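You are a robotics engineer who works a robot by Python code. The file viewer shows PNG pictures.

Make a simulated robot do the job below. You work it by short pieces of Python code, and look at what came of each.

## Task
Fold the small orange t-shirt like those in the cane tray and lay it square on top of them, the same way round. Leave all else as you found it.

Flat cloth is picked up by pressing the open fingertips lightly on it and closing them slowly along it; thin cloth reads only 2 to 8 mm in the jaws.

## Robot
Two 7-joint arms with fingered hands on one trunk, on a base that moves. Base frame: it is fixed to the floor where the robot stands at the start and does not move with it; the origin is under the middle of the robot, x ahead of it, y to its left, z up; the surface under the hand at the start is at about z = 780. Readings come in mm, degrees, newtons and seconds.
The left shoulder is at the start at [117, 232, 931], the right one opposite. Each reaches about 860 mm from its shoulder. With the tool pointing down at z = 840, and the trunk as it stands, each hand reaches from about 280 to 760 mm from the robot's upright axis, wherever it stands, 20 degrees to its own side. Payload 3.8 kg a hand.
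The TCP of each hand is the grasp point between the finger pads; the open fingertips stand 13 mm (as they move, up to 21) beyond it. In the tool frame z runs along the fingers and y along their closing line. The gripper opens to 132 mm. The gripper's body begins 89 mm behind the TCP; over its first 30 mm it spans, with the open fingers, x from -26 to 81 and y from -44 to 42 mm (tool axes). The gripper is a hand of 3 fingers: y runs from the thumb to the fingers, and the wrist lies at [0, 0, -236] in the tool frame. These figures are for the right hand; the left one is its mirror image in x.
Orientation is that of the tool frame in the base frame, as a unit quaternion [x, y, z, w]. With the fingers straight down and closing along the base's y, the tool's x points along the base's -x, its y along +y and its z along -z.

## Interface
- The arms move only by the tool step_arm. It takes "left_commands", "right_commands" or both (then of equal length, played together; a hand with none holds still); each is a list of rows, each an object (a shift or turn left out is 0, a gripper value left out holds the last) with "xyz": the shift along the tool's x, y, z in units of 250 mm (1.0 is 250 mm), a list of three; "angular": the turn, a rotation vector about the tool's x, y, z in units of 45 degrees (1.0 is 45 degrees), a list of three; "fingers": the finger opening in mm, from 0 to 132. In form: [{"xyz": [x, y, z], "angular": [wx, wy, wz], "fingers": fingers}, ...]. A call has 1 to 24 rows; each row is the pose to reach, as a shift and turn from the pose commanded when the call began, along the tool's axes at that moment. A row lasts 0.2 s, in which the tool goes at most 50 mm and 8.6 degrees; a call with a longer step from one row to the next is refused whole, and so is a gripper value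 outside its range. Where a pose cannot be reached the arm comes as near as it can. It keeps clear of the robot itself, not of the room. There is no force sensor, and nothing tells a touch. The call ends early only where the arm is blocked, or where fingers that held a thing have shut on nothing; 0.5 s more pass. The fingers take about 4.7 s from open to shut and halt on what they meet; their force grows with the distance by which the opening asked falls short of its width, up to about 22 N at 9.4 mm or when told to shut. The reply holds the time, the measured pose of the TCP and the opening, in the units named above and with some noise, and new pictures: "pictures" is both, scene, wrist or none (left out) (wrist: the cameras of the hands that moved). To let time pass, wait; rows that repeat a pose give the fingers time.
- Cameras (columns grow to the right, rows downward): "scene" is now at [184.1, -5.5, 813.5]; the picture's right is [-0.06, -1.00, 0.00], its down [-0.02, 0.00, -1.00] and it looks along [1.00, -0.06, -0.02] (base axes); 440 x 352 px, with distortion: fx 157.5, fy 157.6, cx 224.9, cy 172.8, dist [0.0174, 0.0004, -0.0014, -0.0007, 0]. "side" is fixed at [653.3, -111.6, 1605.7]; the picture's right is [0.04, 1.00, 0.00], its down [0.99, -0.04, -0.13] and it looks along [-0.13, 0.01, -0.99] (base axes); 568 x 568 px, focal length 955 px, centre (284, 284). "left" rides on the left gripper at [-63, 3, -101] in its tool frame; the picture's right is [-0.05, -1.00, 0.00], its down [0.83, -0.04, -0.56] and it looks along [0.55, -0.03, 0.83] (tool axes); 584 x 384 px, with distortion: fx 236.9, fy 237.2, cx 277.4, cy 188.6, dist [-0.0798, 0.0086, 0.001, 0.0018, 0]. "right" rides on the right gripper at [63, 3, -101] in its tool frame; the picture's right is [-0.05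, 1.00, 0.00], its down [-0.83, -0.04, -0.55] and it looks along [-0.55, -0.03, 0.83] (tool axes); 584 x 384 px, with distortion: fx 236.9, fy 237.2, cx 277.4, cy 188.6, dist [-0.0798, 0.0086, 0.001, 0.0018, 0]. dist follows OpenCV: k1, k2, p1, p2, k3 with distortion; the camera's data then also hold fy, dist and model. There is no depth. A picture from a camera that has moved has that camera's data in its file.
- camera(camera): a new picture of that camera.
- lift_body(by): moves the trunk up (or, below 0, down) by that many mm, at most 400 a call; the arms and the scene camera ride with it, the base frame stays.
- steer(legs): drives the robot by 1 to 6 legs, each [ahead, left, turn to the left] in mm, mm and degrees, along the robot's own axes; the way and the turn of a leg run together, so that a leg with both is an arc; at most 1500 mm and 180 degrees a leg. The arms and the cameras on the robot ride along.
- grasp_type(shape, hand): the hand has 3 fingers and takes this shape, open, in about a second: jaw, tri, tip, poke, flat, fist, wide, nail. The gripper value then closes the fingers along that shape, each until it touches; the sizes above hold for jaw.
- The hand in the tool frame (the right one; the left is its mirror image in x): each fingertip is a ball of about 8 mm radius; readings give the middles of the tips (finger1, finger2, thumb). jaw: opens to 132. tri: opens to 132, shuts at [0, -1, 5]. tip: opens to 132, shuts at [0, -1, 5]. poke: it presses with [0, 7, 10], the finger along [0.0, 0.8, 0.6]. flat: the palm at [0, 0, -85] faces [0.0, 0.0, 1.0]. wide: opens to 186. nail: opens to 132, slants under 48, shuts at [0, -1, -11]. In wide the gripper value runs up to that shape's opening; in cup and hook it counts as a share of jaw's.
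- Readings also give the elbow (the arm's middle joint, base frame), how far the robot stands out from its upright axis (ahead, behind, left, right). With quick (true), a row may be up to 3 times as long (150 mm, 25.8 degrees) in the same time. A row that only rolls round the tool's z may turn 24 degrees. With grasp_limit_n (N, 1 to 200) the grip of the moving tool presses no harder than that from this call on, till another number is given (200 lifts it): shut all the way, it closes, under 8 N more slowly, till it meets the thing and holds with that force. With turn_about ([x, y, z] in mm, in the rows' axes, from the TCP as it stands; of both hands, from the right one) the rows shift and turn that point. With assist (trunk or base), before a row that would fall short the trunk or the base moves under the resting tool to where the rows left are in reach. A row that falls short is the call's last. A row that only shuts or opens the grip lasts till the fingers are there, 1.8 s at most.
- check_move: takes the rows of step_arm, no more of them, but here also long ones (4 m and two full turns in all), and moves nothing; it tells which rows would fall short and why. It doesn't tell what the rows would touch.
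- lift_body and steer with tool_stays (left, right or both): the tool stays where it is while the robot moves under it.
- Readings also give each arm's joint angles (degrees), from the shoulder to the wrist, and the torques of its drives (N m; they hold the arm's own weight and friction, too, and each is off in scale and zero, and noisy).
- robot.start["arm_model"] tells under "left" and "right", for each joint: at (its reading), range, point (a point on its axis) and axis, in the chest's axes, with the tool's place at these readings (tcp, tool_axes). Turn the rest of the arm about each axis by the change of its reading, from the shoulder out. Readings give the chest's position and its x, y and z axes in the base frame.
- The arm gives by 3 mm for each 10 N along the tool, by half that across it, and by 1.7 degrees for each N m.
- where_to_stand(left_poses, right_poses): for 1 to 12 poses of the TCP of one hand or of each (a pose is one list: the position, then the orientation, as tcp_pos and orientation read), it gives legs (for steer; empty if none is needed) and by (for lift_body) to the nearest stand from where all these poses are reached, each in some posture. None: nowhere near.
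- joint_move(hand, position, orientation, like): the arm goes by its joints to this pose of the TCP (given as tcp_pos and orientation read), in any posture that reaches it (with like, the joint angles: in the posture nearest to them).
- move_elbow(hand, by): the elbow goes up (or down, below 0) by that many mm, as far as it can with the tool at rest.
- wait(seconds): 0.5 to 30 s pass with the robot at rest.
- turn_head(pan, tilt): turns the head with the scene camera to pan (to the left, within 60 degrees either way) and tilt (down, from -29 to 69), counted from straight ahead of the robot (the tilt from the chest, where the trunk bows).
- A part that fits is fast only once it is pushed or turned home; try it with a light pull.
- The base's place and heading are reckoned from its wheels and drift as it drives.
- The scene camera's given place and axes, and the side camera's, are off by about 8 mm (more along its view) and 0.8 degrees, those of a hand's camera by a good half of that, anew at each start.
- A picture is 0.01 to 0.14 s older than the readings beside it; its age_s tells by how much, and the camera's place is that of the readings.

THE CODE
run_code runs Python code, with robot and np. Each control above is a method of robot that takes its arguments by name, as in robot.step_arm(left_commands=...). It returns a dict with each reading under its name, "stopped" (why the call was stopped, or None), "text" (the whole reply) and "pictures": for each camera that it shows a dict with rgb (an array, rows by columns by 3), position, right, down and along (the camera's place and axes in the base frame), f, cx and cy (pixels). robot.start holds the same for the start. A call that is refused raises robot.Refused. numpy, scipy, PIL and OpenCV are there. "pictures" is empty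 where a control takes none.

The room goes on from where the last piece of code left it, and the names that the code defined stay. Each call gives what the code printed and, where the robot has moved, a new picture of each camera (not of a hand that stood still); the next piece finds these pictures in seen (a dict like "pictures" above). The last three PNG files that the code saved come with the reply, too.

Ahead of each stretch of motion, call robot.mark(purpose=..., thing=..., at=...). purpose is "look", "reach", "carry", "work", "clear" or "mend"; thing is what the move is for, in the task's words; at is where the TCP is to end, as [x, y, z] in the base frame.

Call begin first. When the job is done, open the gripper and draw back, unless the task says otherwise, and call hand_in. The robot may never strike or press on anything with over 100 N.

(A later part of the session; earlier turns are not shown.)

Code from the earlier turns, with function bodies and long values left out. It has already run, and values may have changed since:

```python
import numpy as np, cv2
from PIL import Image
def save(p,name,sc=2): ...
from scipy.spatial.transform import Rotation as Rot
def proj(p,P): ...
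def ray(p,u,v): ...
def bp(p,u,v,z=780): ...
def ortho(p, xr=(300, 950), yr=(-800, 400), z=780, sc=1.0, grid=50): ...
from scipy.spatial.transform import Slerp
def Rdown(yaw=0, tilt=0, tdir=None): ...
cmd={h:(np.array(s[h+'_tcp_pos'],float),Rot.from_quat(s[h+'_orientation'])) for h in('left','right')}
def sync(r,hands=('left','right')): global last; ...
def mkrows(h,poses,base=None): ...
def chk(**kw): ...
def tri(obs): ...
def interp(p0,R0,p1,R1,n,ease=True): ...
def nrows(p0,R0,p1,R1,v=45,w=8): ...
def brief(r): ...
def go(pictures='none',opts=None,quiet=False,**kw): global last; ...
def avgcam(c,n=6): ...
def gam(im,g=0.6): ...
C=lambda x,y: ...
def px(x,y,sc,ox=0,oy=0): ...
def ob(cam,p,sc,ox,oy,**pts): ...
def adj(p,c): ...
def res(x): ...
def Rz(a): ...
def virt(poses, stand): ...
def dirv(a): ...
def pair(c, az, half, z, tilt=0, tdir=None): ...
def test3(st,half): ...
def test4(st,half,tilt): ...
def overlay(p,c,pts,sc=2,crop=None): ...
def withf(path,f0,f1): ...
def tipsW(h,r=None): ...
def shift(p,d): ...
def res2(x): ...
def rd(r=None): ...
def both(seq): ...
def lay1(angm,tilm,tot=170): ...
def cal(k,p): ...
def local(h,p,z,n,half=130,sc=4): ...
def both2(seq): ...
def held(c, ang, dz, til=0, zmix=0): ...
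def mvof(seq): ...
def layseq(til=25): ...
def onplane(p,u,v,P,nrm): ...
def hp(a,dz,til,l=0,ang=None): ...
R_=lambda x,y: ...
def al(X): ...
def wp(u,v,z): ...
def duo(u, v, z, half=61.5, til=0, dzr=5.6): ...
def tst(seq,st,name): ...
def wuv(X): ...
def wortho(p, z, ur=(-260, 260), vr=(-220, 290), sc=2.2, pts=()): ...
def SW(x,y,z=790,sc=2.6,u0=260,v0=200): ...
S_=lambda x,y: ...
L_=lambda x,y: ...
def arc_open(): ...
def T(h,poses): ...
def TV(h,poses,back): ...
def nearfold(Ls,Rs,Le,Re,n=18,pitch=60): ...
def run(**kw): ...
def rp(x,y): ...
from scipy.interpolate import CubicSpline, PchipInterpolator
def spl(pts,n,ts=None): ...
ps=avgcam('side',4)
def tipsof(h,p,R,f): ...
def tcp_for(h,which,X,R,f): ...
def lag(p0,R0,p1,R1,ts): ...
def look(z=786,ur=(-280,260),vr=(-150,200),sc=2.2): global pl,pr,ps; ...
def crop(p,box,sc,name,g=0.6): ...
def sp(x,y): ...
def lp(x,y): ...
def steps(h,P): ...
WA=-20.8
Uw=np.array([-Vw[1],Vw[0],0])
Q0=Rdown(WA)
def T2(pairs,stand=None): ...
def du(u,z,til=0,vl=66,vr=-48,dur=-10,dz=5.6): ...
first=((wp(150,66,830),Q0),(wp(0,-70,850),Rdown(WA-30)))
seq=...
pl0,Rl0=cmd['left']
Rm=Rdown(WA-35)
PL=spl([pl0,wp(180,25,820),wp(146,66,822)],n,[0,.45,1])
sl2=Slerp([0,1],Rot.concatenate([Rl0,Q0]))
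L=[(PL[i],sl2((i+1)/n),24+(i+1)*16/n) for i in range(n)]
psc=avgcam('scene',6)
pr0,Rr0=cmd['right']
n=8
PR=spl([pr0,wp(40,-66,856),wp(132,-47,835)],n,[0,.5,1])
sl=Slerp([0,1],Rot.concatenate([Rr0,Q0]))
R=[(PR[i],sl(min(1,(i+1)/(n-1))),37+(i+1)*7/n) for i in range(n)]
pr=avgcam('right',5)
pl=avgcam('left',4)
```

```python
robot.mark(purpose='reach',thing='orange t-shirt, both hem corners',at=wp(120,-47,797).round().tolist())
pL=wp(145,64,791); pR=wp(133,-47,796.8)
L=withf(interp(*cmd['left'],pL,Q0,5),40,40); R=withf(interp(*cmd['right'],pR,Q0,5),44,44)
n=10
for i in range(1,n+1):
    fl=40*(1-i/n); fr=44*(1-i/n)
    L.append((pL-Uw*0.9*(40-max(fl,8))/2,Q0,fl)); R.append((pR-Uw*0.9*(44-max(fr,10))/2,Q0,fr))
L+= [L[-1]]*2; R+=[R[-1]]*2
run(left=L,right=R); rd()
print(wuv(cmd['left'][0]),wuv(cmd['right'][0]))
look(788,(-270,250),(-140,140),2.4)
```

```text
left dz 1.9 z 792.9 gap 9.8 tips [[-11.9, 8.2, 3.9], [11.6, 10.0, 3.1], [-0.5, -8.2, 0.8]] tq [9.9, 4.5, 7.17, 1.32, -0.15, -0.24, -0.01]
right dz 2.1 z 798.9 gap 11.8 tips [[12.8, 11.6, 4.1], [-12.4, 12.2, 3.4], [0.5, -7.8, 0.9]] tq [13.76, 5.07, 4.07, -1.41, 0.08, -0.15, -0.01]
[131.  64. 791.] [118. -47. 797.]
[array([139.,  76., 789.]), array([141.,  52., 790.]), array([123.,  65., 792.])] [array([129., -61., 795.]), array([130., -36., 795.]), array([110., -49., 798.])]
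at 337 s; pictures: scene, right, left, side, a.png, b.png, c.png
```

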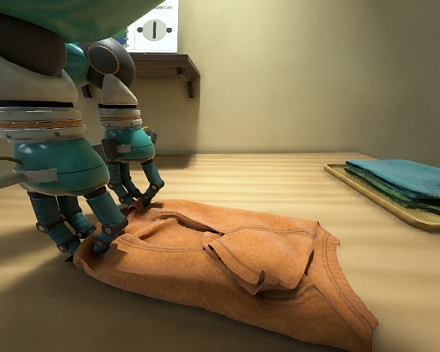

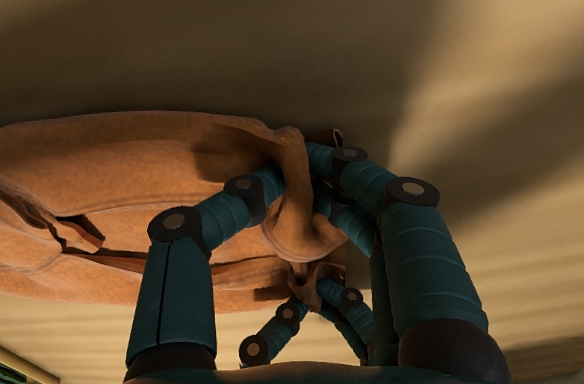

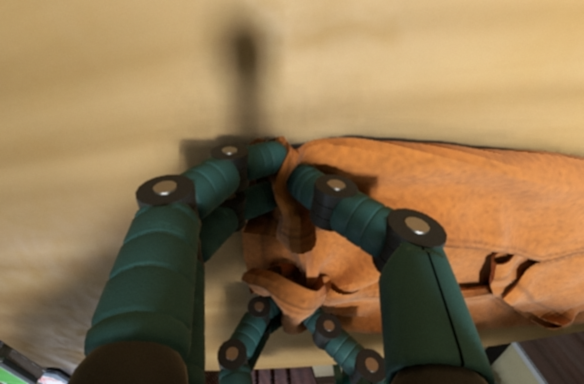

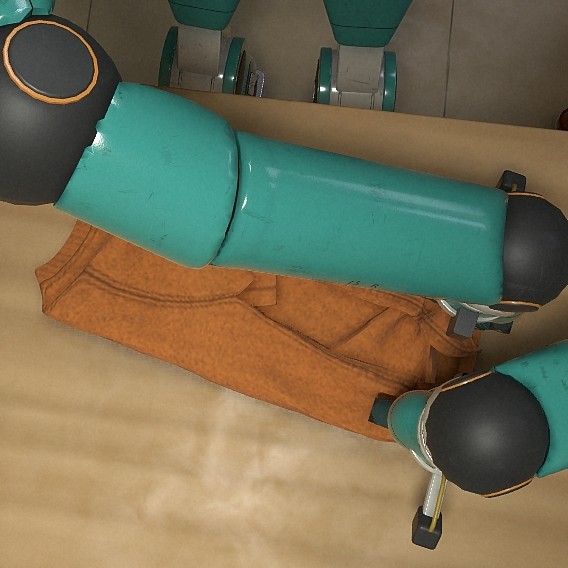

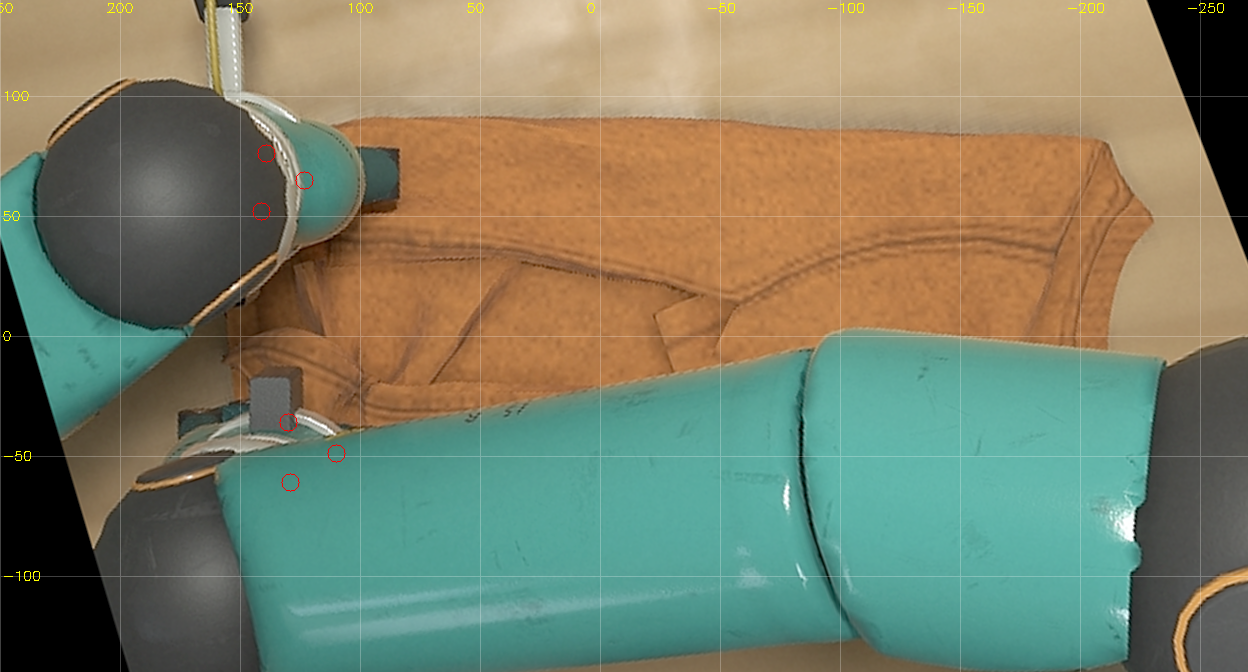

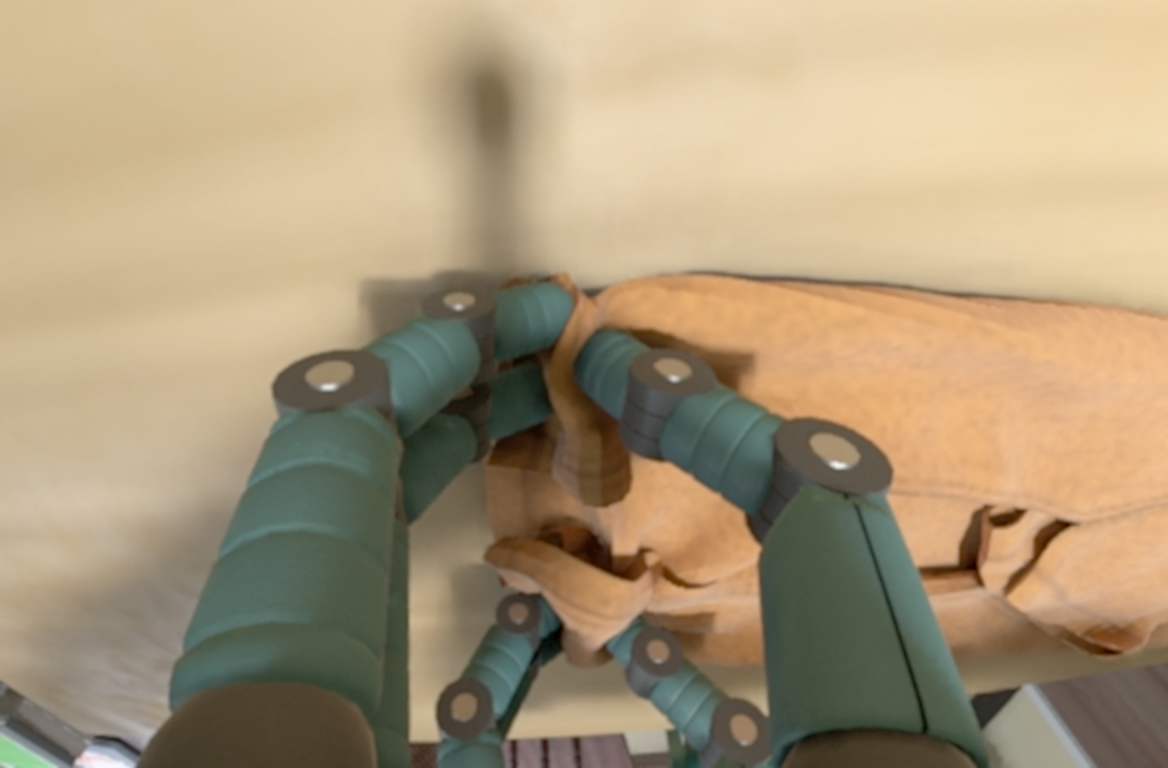

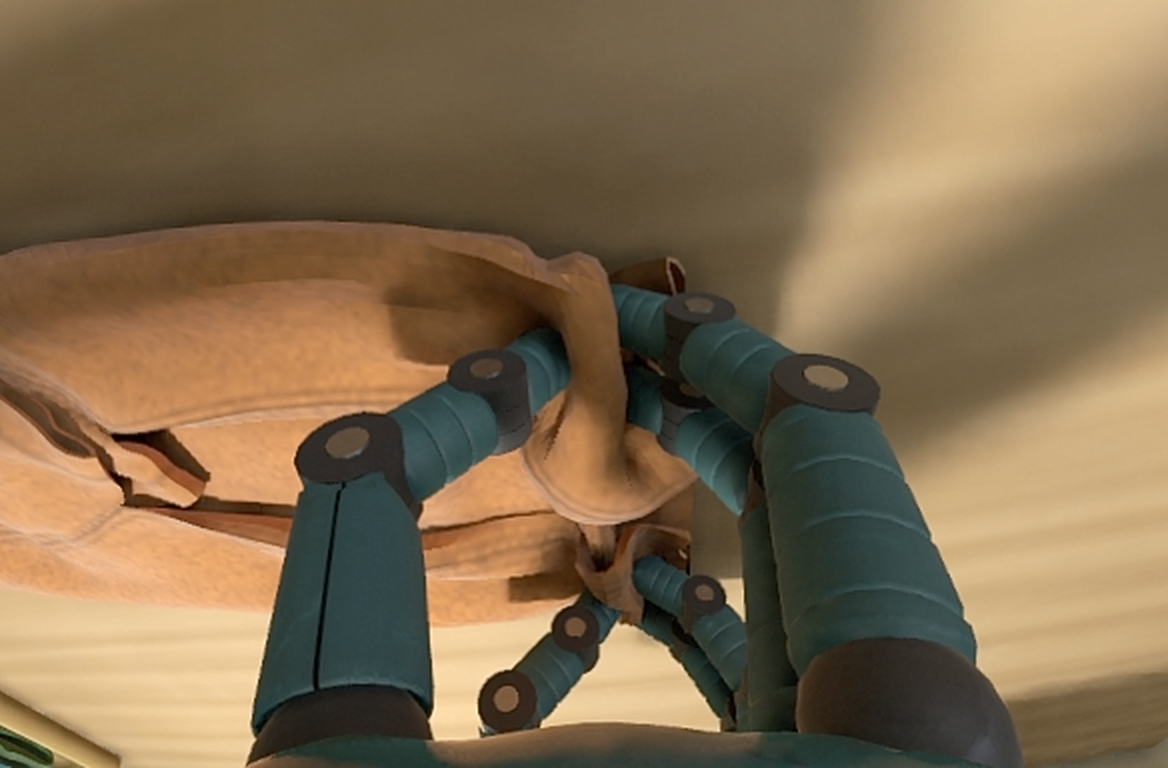

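```python
keyL=[(131,791,0),(115,825,-6),(82,862,-8),(45,898,-5),(-10,932,0),(-72,915,8),(-118,868,15),(-138,835,19),(-146,820,20)]
offR=[(-13,5.8),(-13,4),(-11,0),(-7,-4),(0,-9),(6,-7),(10,-3),(12,2),(12,4)]
K=np.array([k+o for k,o in zip(keyL,offR)],float)
d=np.r_[0,np.cumsum(np.linalg.norm(np.diff(K[:,:2],axis=0),axis=1))]; cs=CubicSpline(d/d[-1],K,bc_type='natural')
def hf(t):
    u,z,til,du_,dz_=cs(t); Q=Rdown(WA,til,WA+90)
    return (wp(u,64,z),Q,0),(wp(u+du_,-47,z+dz_),Q,0)
ts1=[0.015,0.045,0.09,0.145,0.2,0.25,0.29,0.31]
robot.mark(purpose='work',thing='orange t-shirt, fold the hem half over the collar half',at=hf(1)[0][0].round().tolist())
run(**mvof([hf(t) for t in ts1])); rd(); look(788,(-270,250),(-140,140),2.4)
psc=avgcam('scene',6); crop(psc,(30,100,420,352),3,'a.png',0.8)
```

```text
left dz 0.1 z 885.4 gap 9.0 tips [[-11.7, 7.9, 2.3], [12.0, 9.4, 3.3], [0.1, -7.8, 1.8]] tq [11.84, 3.18, 8.52, 0.83, 0.02, -0.14, 0.06]
right dz 0.4 z 883.2 gap 11.2 tips [[12.8, 9.7, 4.3], [-11.6, 10.6, 3.9], [-0.8, -9.9, 0.6]] tq [15.13, 5.36, 5.59, -2.55, 0.15, -0.15, -0.07]
[array([ 66.,  76., 882.]), array([ 67.,  52., 881.]), array([ 50.,  64., 884.])] [array([ 58., -61., 878.]), array([ 59., -37., 878.]), array([ 39., -47., 884.])]
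at 339 s; pictures: scene, right, left, side, b.png, c.png, a.png
```

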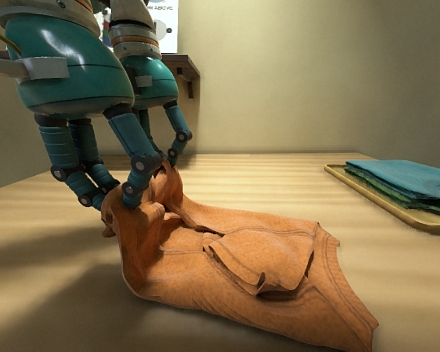

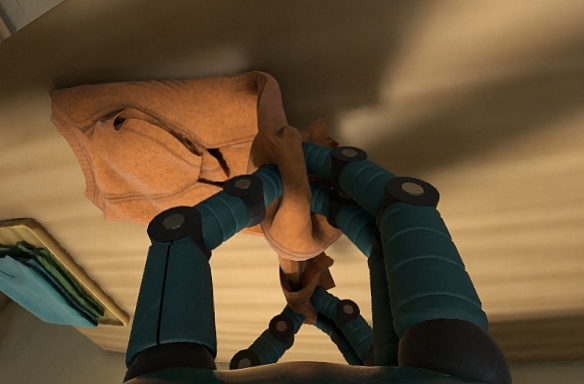

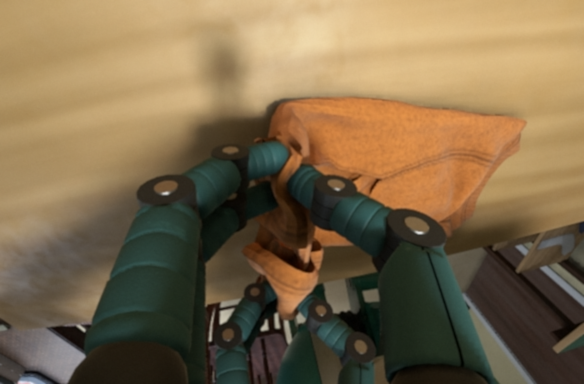

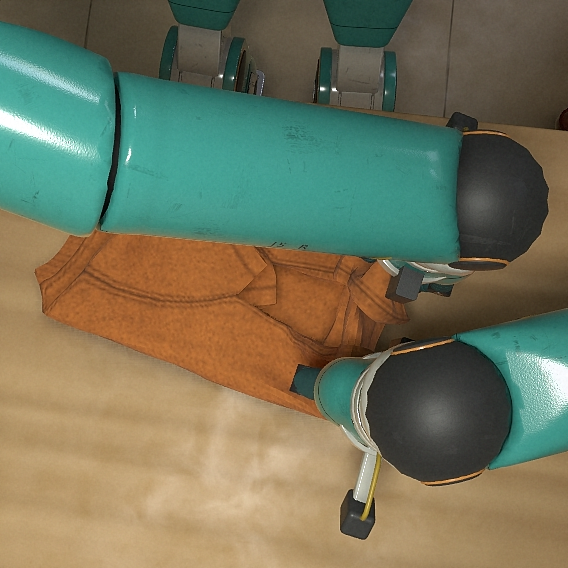

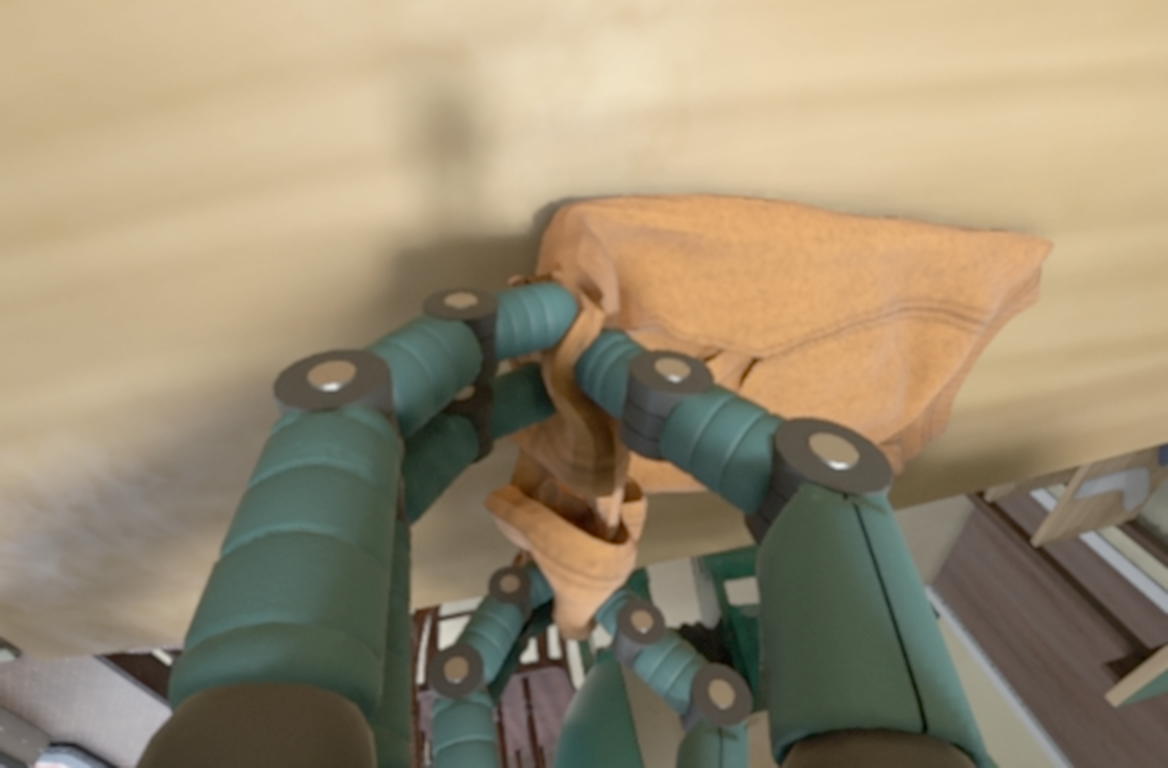

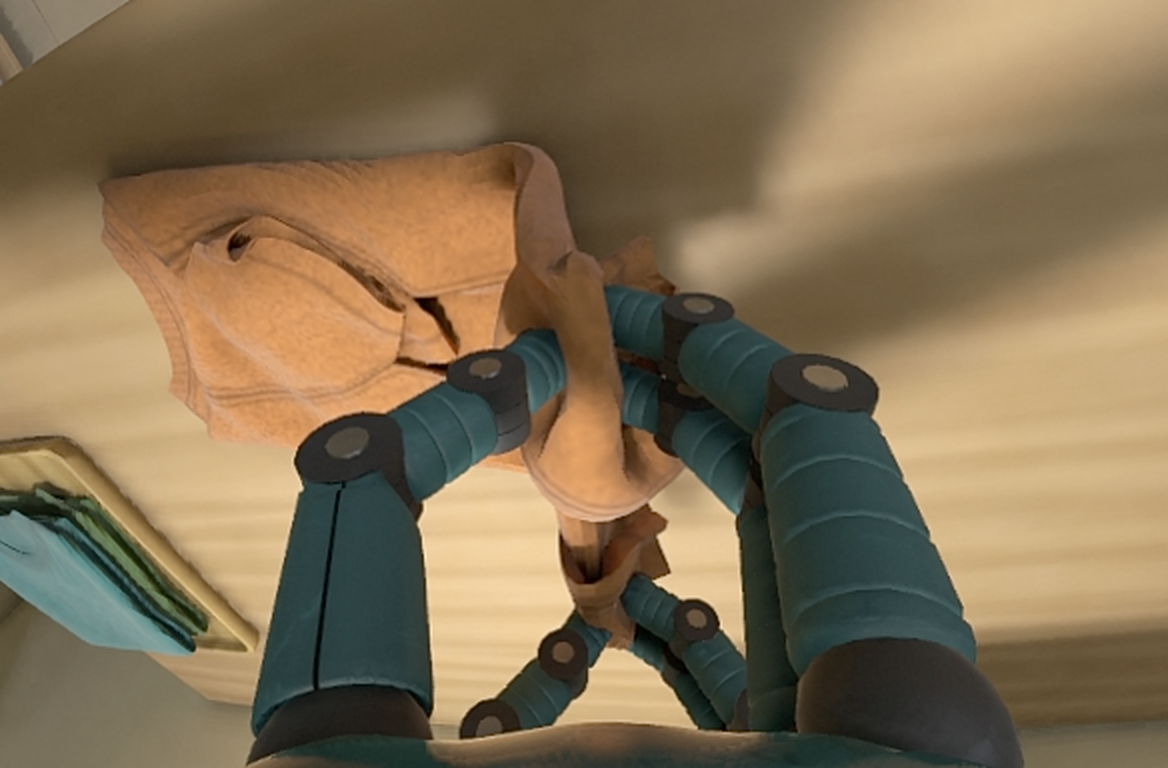

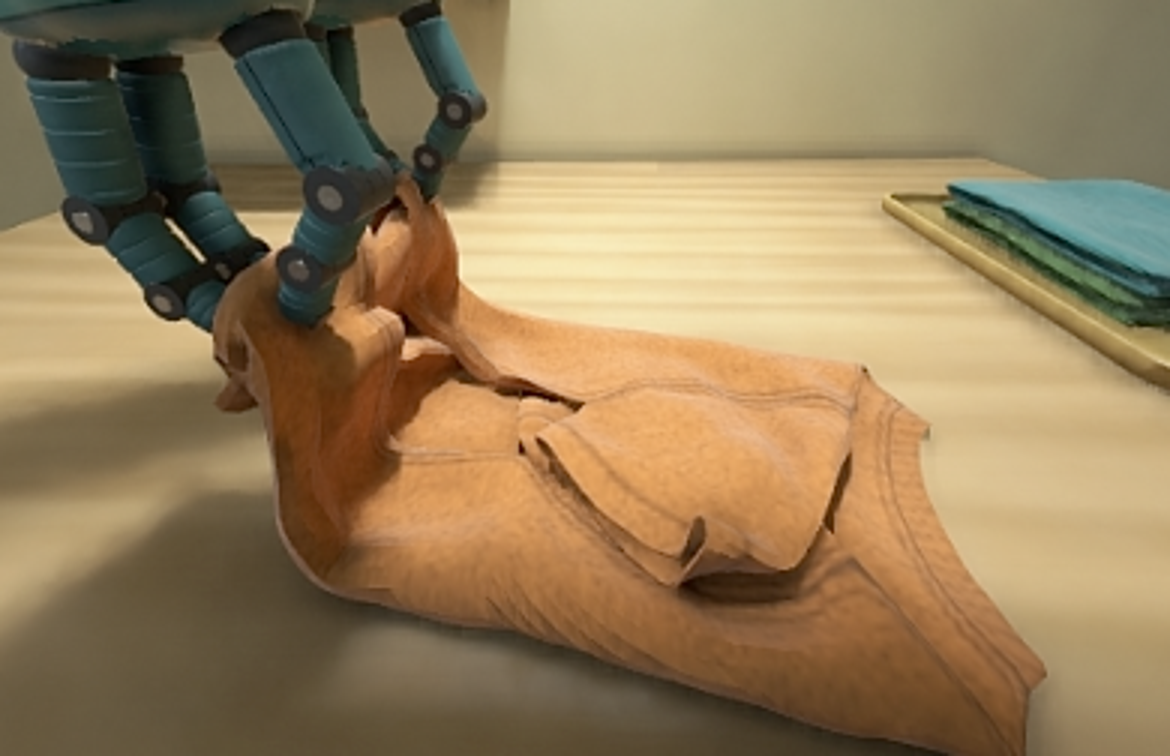

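```python
ts2=[0.33,0.37,0.425,0.485,0.545,0.605,0.665,0.725,0.785,0.84,0.89,0.93,0.96,0.975]
run(**mvof([hf(t) for t in ts2])); rd(); look(795,(-270,130),(-140,140),2.8)
psc=avgcam('scene',6); crop(psc,(100,130,440,352),3,'a.png',0.8)
print(wuv(cmd['left'][0]),wuv(cmd['right'][0]))
```

```text
left dz 0.3 z 828.9 gap 7.3 tips [[-11.5, 8.3, 4.2], [12.0, 8.8, 3.4], [0.1, -7.8, 1.8]] tq [11.8, 3.89, 7.53, 0.12, -0.24, 0.21, -0.01]
right dz 0.5 z 832.0 gap 10.9 tips [[12.0, 11.9, 3.7], [-11.6, 10.6, 3.9], [0.3, -8.1, 1.1]] tq [11.91, 2.0, 4.87, 0.56, -0.08, 0.27, 0.02]
[array([-132.,   76.,  828.]), array([-132.,   53.,  829.]), array([-148.,   65.,  825.])] [array([-118.,  -60.,  832.]), array([-119.,  -36.,  832.]), array([-137.,  -48.,  828.])]
[-141.   64.  829.] [-129.  -47.  831.]
at 342 s; pictures: scene, right, left, side, b.png, c.png, a.png
```

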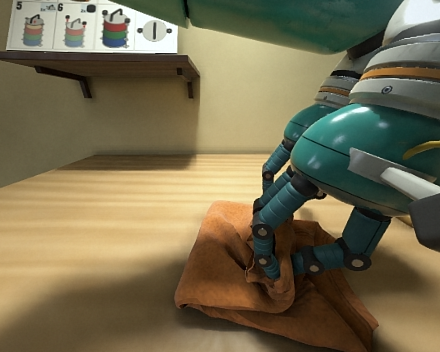

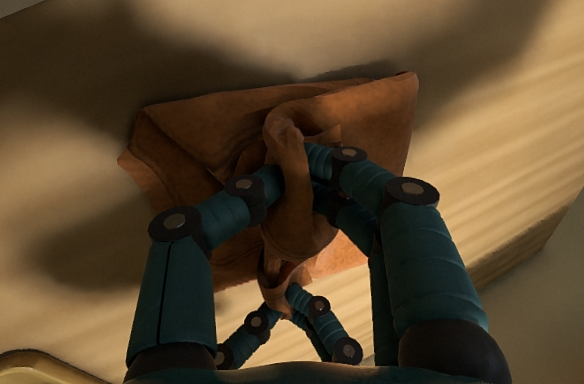

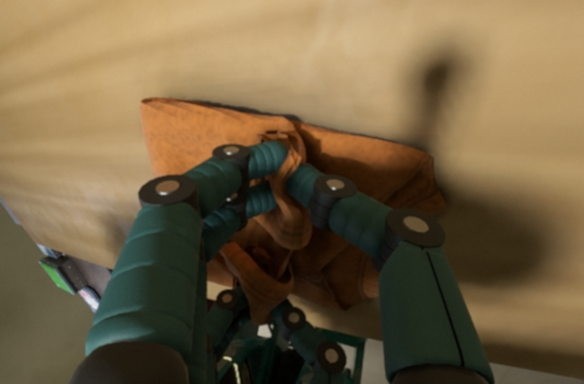

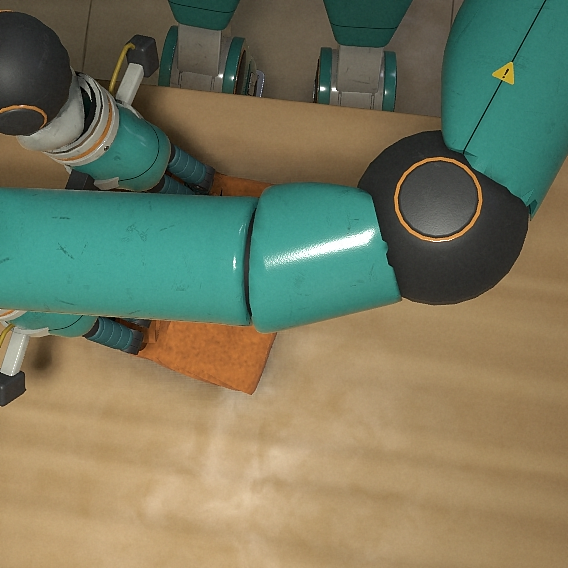

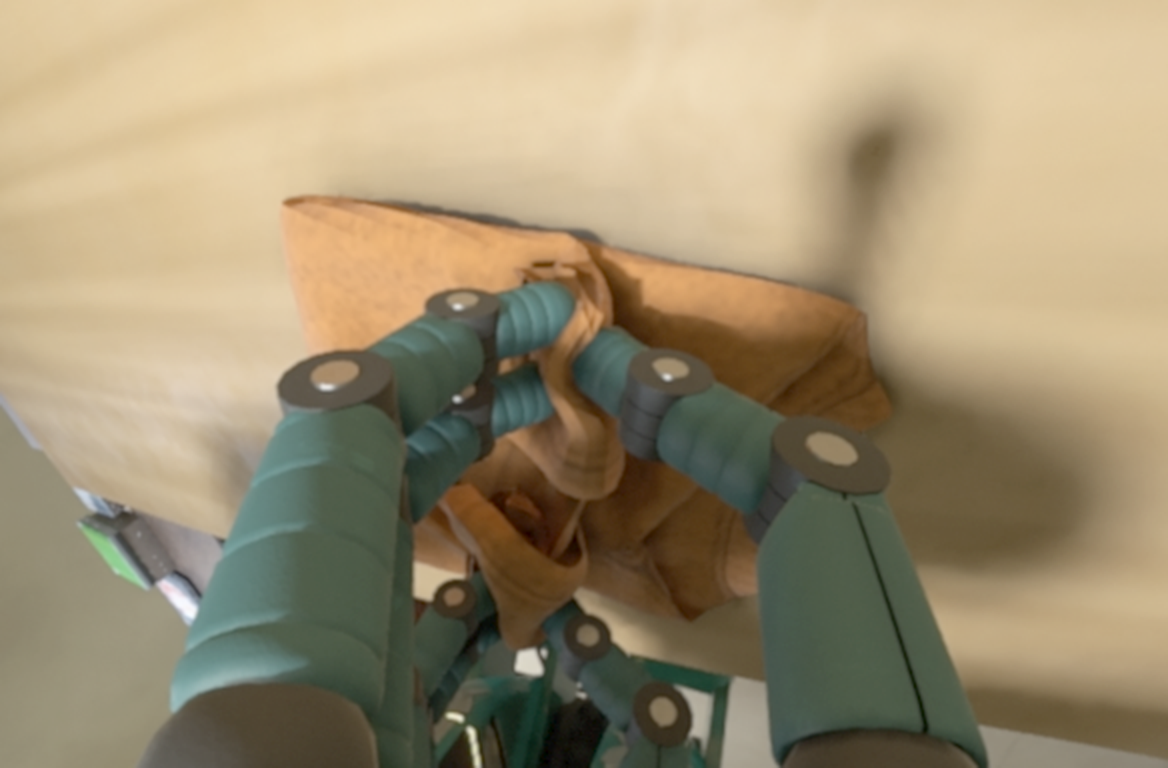

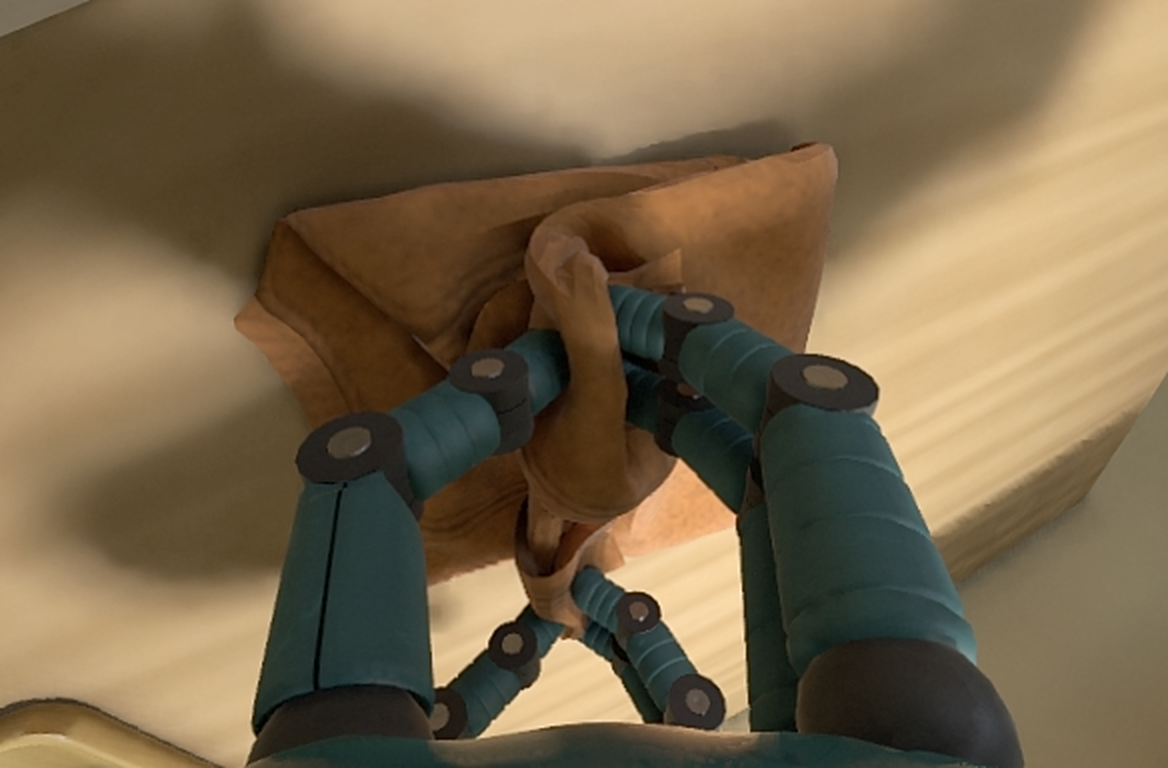

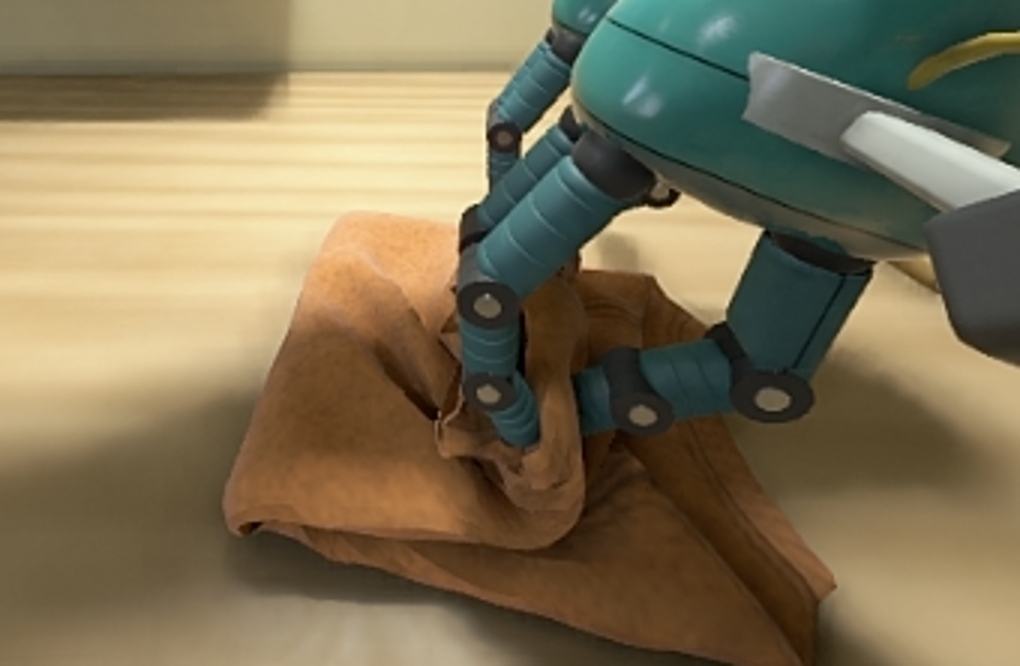

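```python
cl=cal('left',pl); cs_=cal('scene',psc); cr=cal('right',pr); cd=cal('side',ps)
def sp(x,y): return 100+x/3,130+y/3
def show(nm,o):
    X,e=tri(o); print(nm,wuv(X),e)
show('far fold corner',[(cl,285/2,200/2),(cd,252,393)])
show('near fold corner',[(cr,832/2,148/2),(cs_,*sp(226,510))])
show('near shoulder',[(cr,283/2,217/2),(cs_,*sp(815,665))])
show('near collar tip',[(cr,234/2,321/2),(cs_,*sp(835,587))])
show('far shoulder',[(cl,864/2,310/2),(cs_,*sp(652,276))])
print('far collar',wuv(bp(cl,892/2,410/2,783)),'far sh',wuv(bp(cl,864/2,310/2,786)))
Image.fromarray(wortho(cl,795,ur=(-270,40),vr=(-120,130),sc=3)).save('a.png')
Image.fromarray(wortho(cr,795,ur=(-270,40),vr=(-120,130),sc=3)).save('b.png')
Image.fromarray(wortho(cd,795,ur=(-270,40),vr=(-120,130),sc=3)).save('c.png')
```

```text
far fold corner [-17.  86. 795.] [[-1.1, -2.9], [0.1, -2.5]]
near fold corner [-33. -91. 807.] [[-1.3, -2.3], [0.0, -2.2]]
near shoulder [-195.  -88.  801.] [[-3.8, -2.6], [-3.3, -3.3]]
near collar tip [-223.  -56.  781.] [[-3.6, -2.2], [-3.1, -2.9]]
far shoulder [-212.   78.  792.] [[-2.4, -1.1], [0.9, -0.0]]
far collar [-235.   44.  783.] far sh [-215.   76.  786.]
at 342 s; pictures: a.png, b.png, c.png
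```

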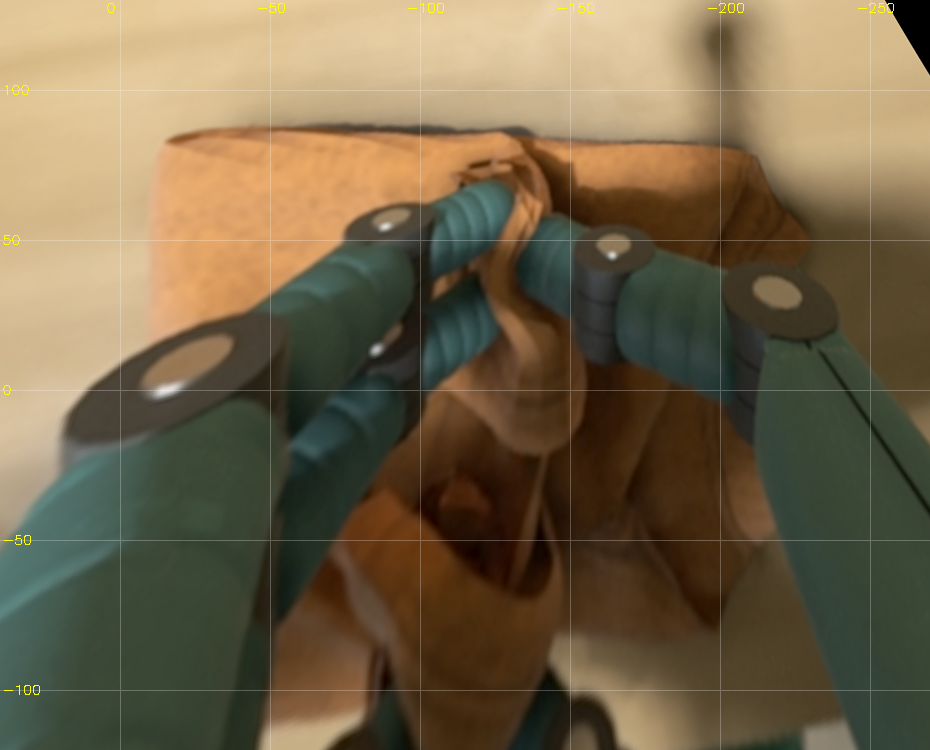

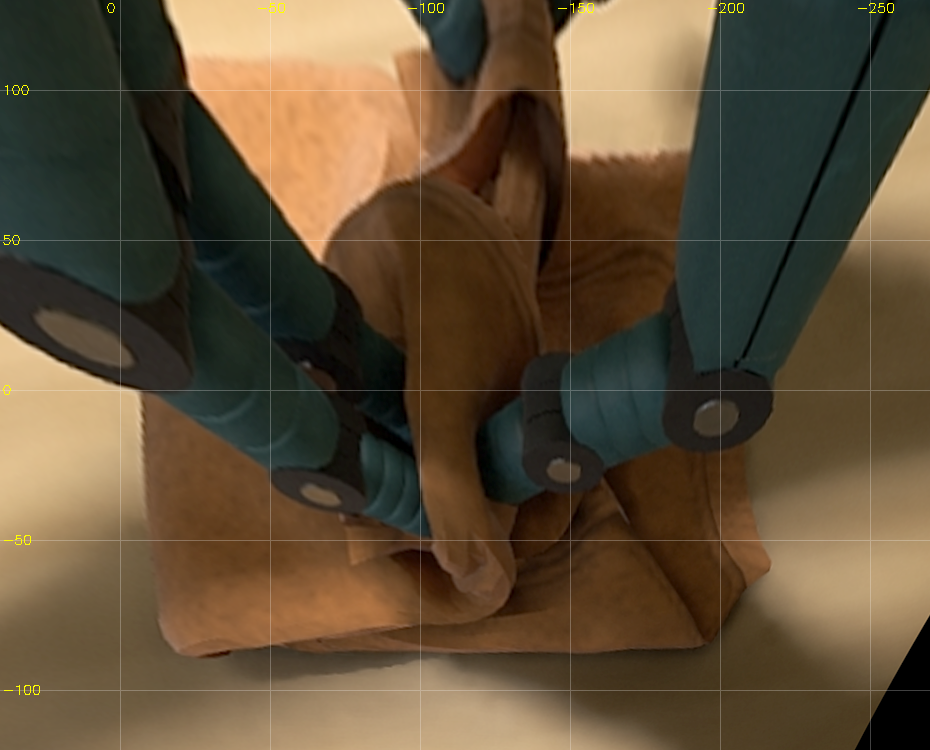

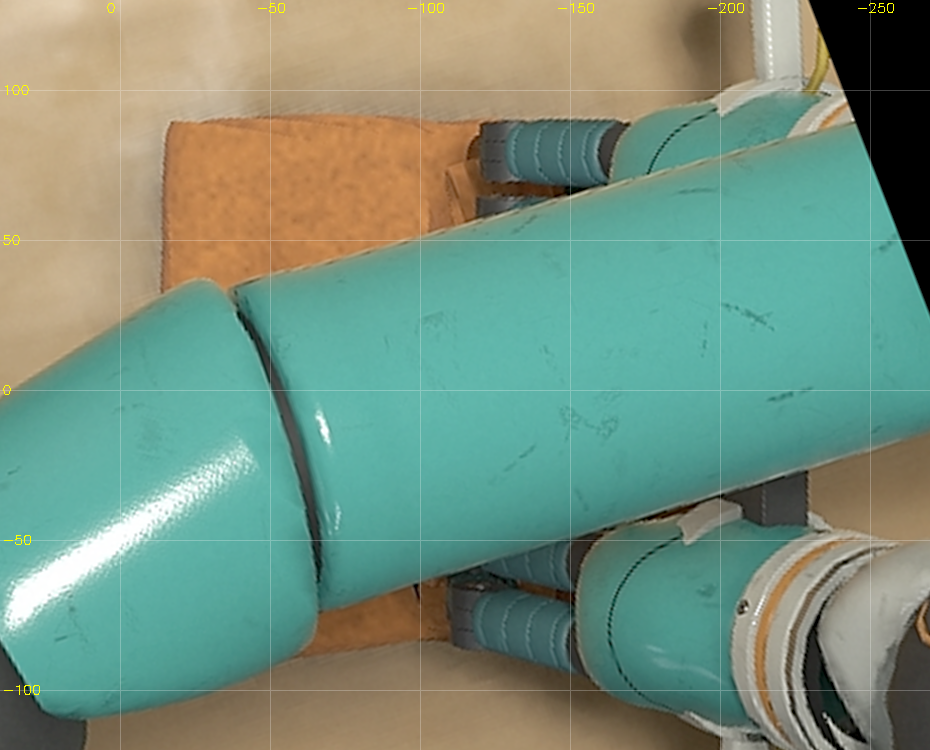

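```python
n=12
A=spl([(-132,828.5,19,0),(-127,824,10,20),(-137,819,0,26),(-160,817,-8,26),(-180,816,-10,26)],n,[0,.3,.52,.78,1])
B=spl([(-118.5,832,19,0),(-112,830,10,22),(-123,826,0,28),(-148,824,-8,28),(-170,823,-10,28)],n,[0,.3,.52,.78,1])
fl=[12,17,21,24,26]+[26]*7; fr=[15,20,24,27,28]+[28]*7
L=[];R=[]
for a,b,f,g in zip(A,B,fl,fr):
    Q=Rdown(WA,a[2],WA+90)
    L.append((tcp_for('left','fingers',wp(a[0],64,a[1]),Q,f),Q,f)); R.append((tcp_for('right','fingers',wp(b[0],-47.5,b[1]),Q,g),Q,g))
for q,r_ in zip(L,R): print([wuv(t)[[0,2]] for t in tipsof('left',*q)[1:]],[wuv(t)[[0,2]] for t in tipsof('right',*r_)[1:]])
robot.mark(purpose='work',thing='orange t-shirt, smooth the hem out to the shoulders',at=L[-1][0].round().tolist())
run(left=L,right=R); rd(); look(795,(-270,130),(-140,140),2.8)
psc=avgcam('scene',6); crop(psc,(100,130,440,352),3,'a.png',0.8)
```

```text
[array([-130.,  828.]), array([-158.,  820.])] [array([-116.,  832.]), array([-147.,  823.])]
[array([-128.,  827.]), array([-161.,  819.])] [array([-114.,  832.]), array([-150.,  823.])]
[array([-127.,  826.]), array([-164.,  818.])] [array([-112.,  831.]), array([-152.,  823.])]
[array([-127.,  824.]), array([-168.,  818.])] [array([-112.,  830.]), array([-156.,  823.])]
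[array([-130.,  822.]), array([-173.,  818.])] [array([-115.,  828.]), array([-160.,  825.])]
[array([-136.,  819.]), array([-179.,  820.])] [array([-121.,  826.]), array([-166.,  827.])]
[array([-143.,  818.]), array([-186.,  821.])] [array([-130.,  825.]), array([-175.,  829.])]
[array([-152.,  817.]), array([-195.,  823.])] [array([-139.,  824.]), array([-184.,  830.])]
[array([-161.,  817.]), array([-203.,  824.])] [array([-149.,  824.]), array([-193.,  831.])]
[array([-168.,  817.]), array([-211.,  824.])] [array([-157.,  824.]), array([-201.,  832.])]
[array([-175.,  816.]), array([-217.,  825.])] [array([-164.,  823.]), array([-208.,  832.])]
[array([-180.,  816.]), array([-222.,  824.])] [array([-170.,  823.]), array([-214.,  832.])]
left dz -0.2 z 824.4 gap 25.8 tips [[-12.0, 21.0, 5.0], [12.3, 20.6, 4.7], [-0.5, -22.3, 3.8]] tq [12.31, 3.24, 8.14, 1.56, -0.13, -0.24, 0.07]
right dz 0.2 z 831.9 gap 27.4 tips [[12.2, 22.2, 5.3], [-11.7, 21.7, 4.9], [-0.5, -22.6, 3.6]] tq [12.67, 2.63, 4.36, -0.42, 0.09, -0.14, -0.02]
[array([-180.,   77.,  816.]), array([-180.,   53.,  816.]), array([-222.,   66.,  824.])] [array([-171.,  -59.,  823.]), array([-171.,  -35.,  823.]), array([-215.,  -47.,  832.])]
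at 345 s; pictures: scene, right, left, side, b.png, c.png, a.png
```

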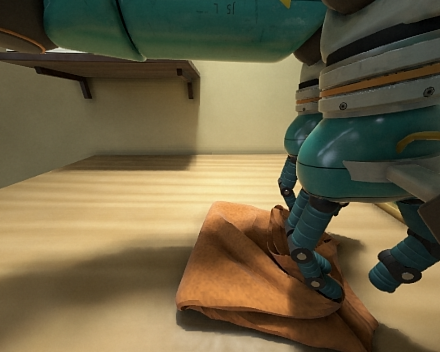

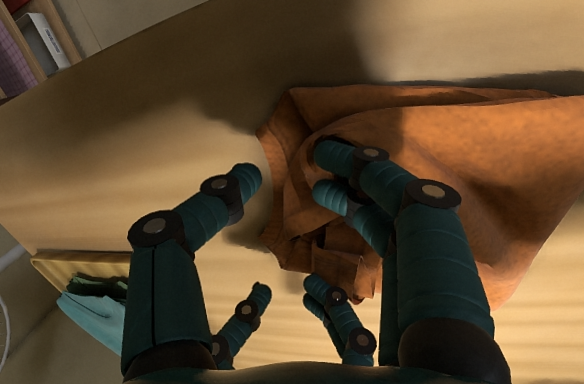

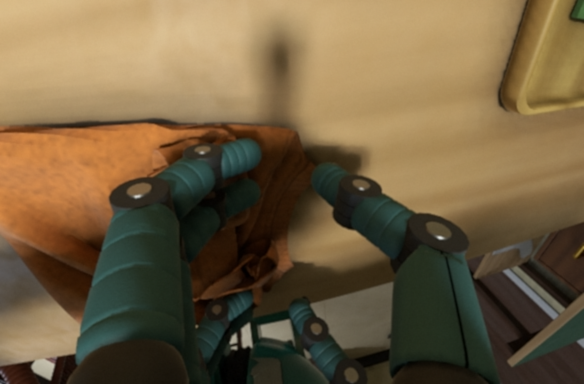

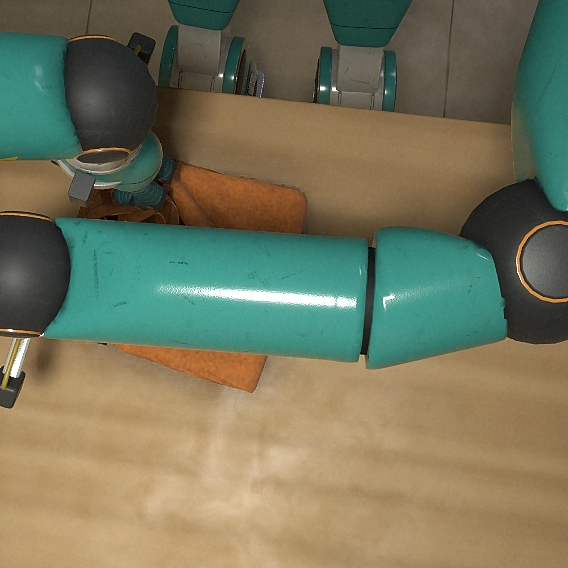

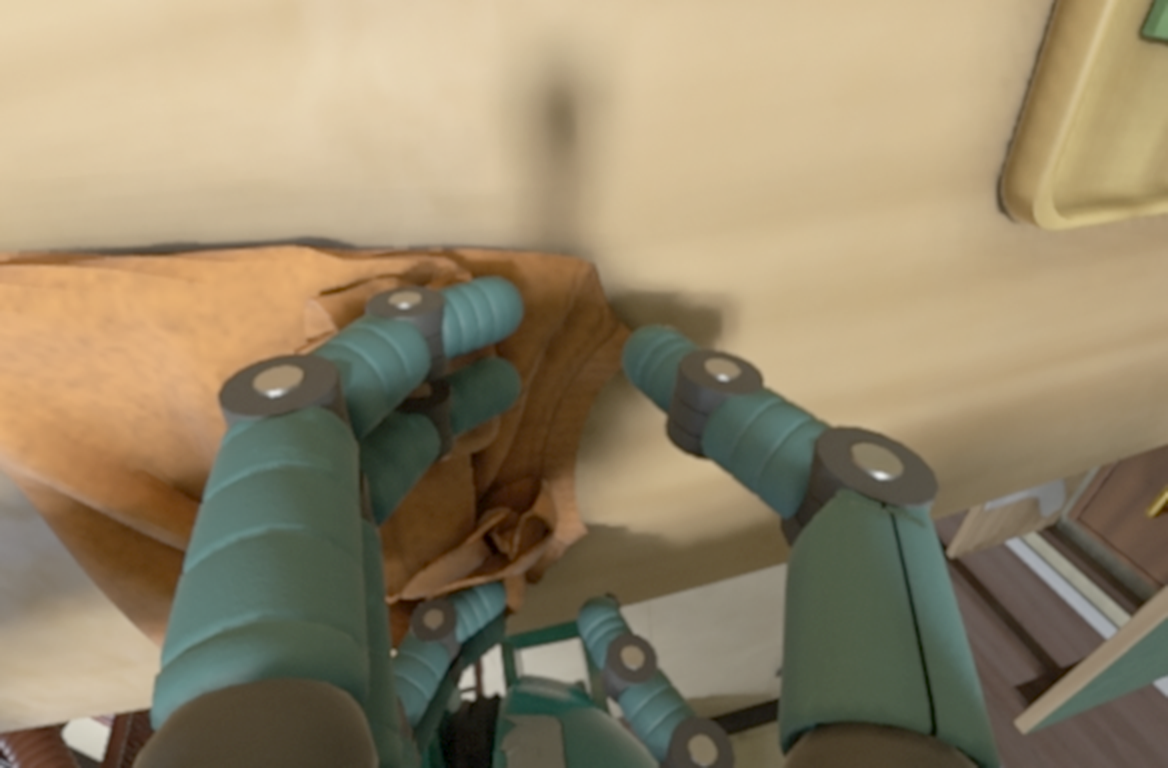

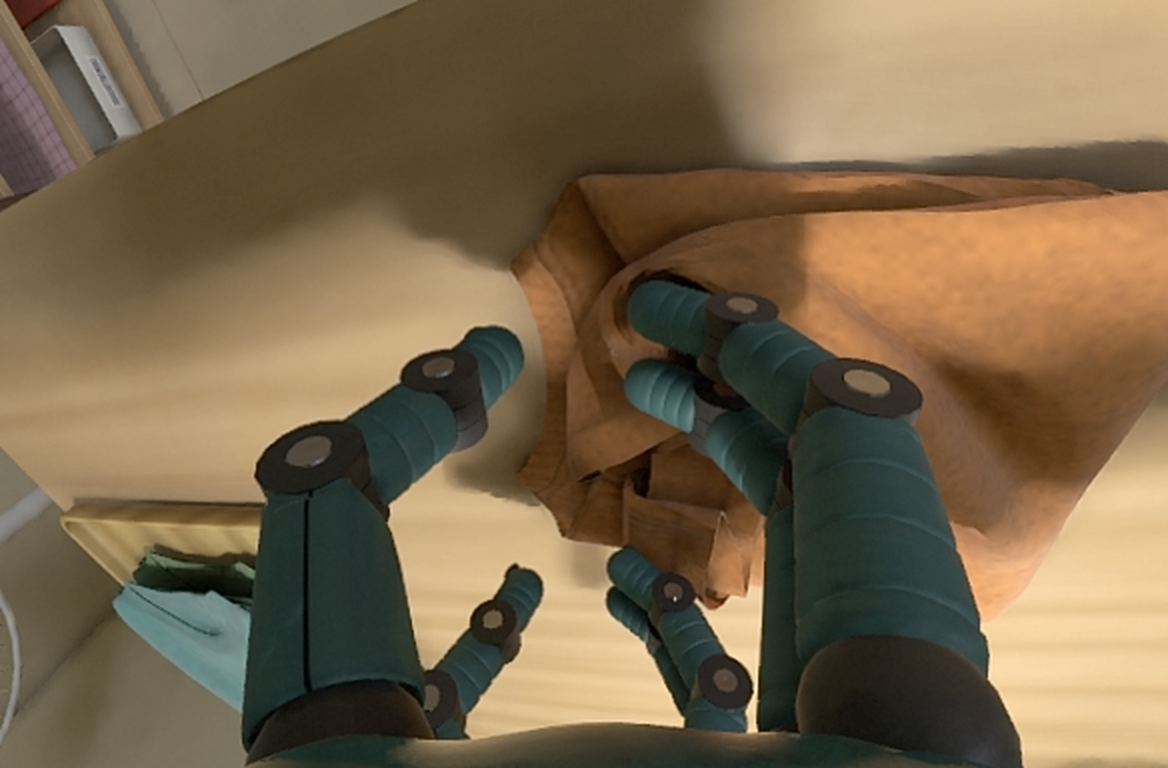

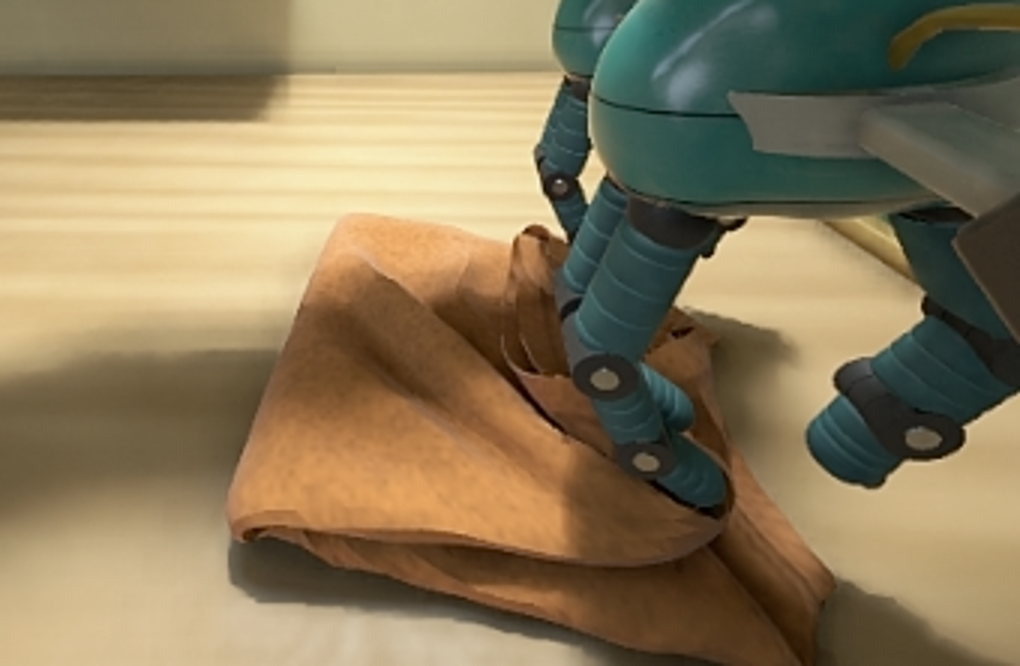

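```python
pl=avgcam('left',8); pr=avgcam('right',8)
cl=cal('left',pl); cs_=cal('scene',psc); cr=cal('right',pr); cd=cal('side',ps)
crop(pl,(130,105,330,320),5,'a.png',0.5); crop(pr,(250,110,420,320),5,'b.png',0.5)
Image.fromarray(wortho(cl,802,ur=(-250,-50),vr=(-70,110),sc=4.5)).save('c.png')
```

```text
at 345 s; pictures: a.png, b.png, c.png
```

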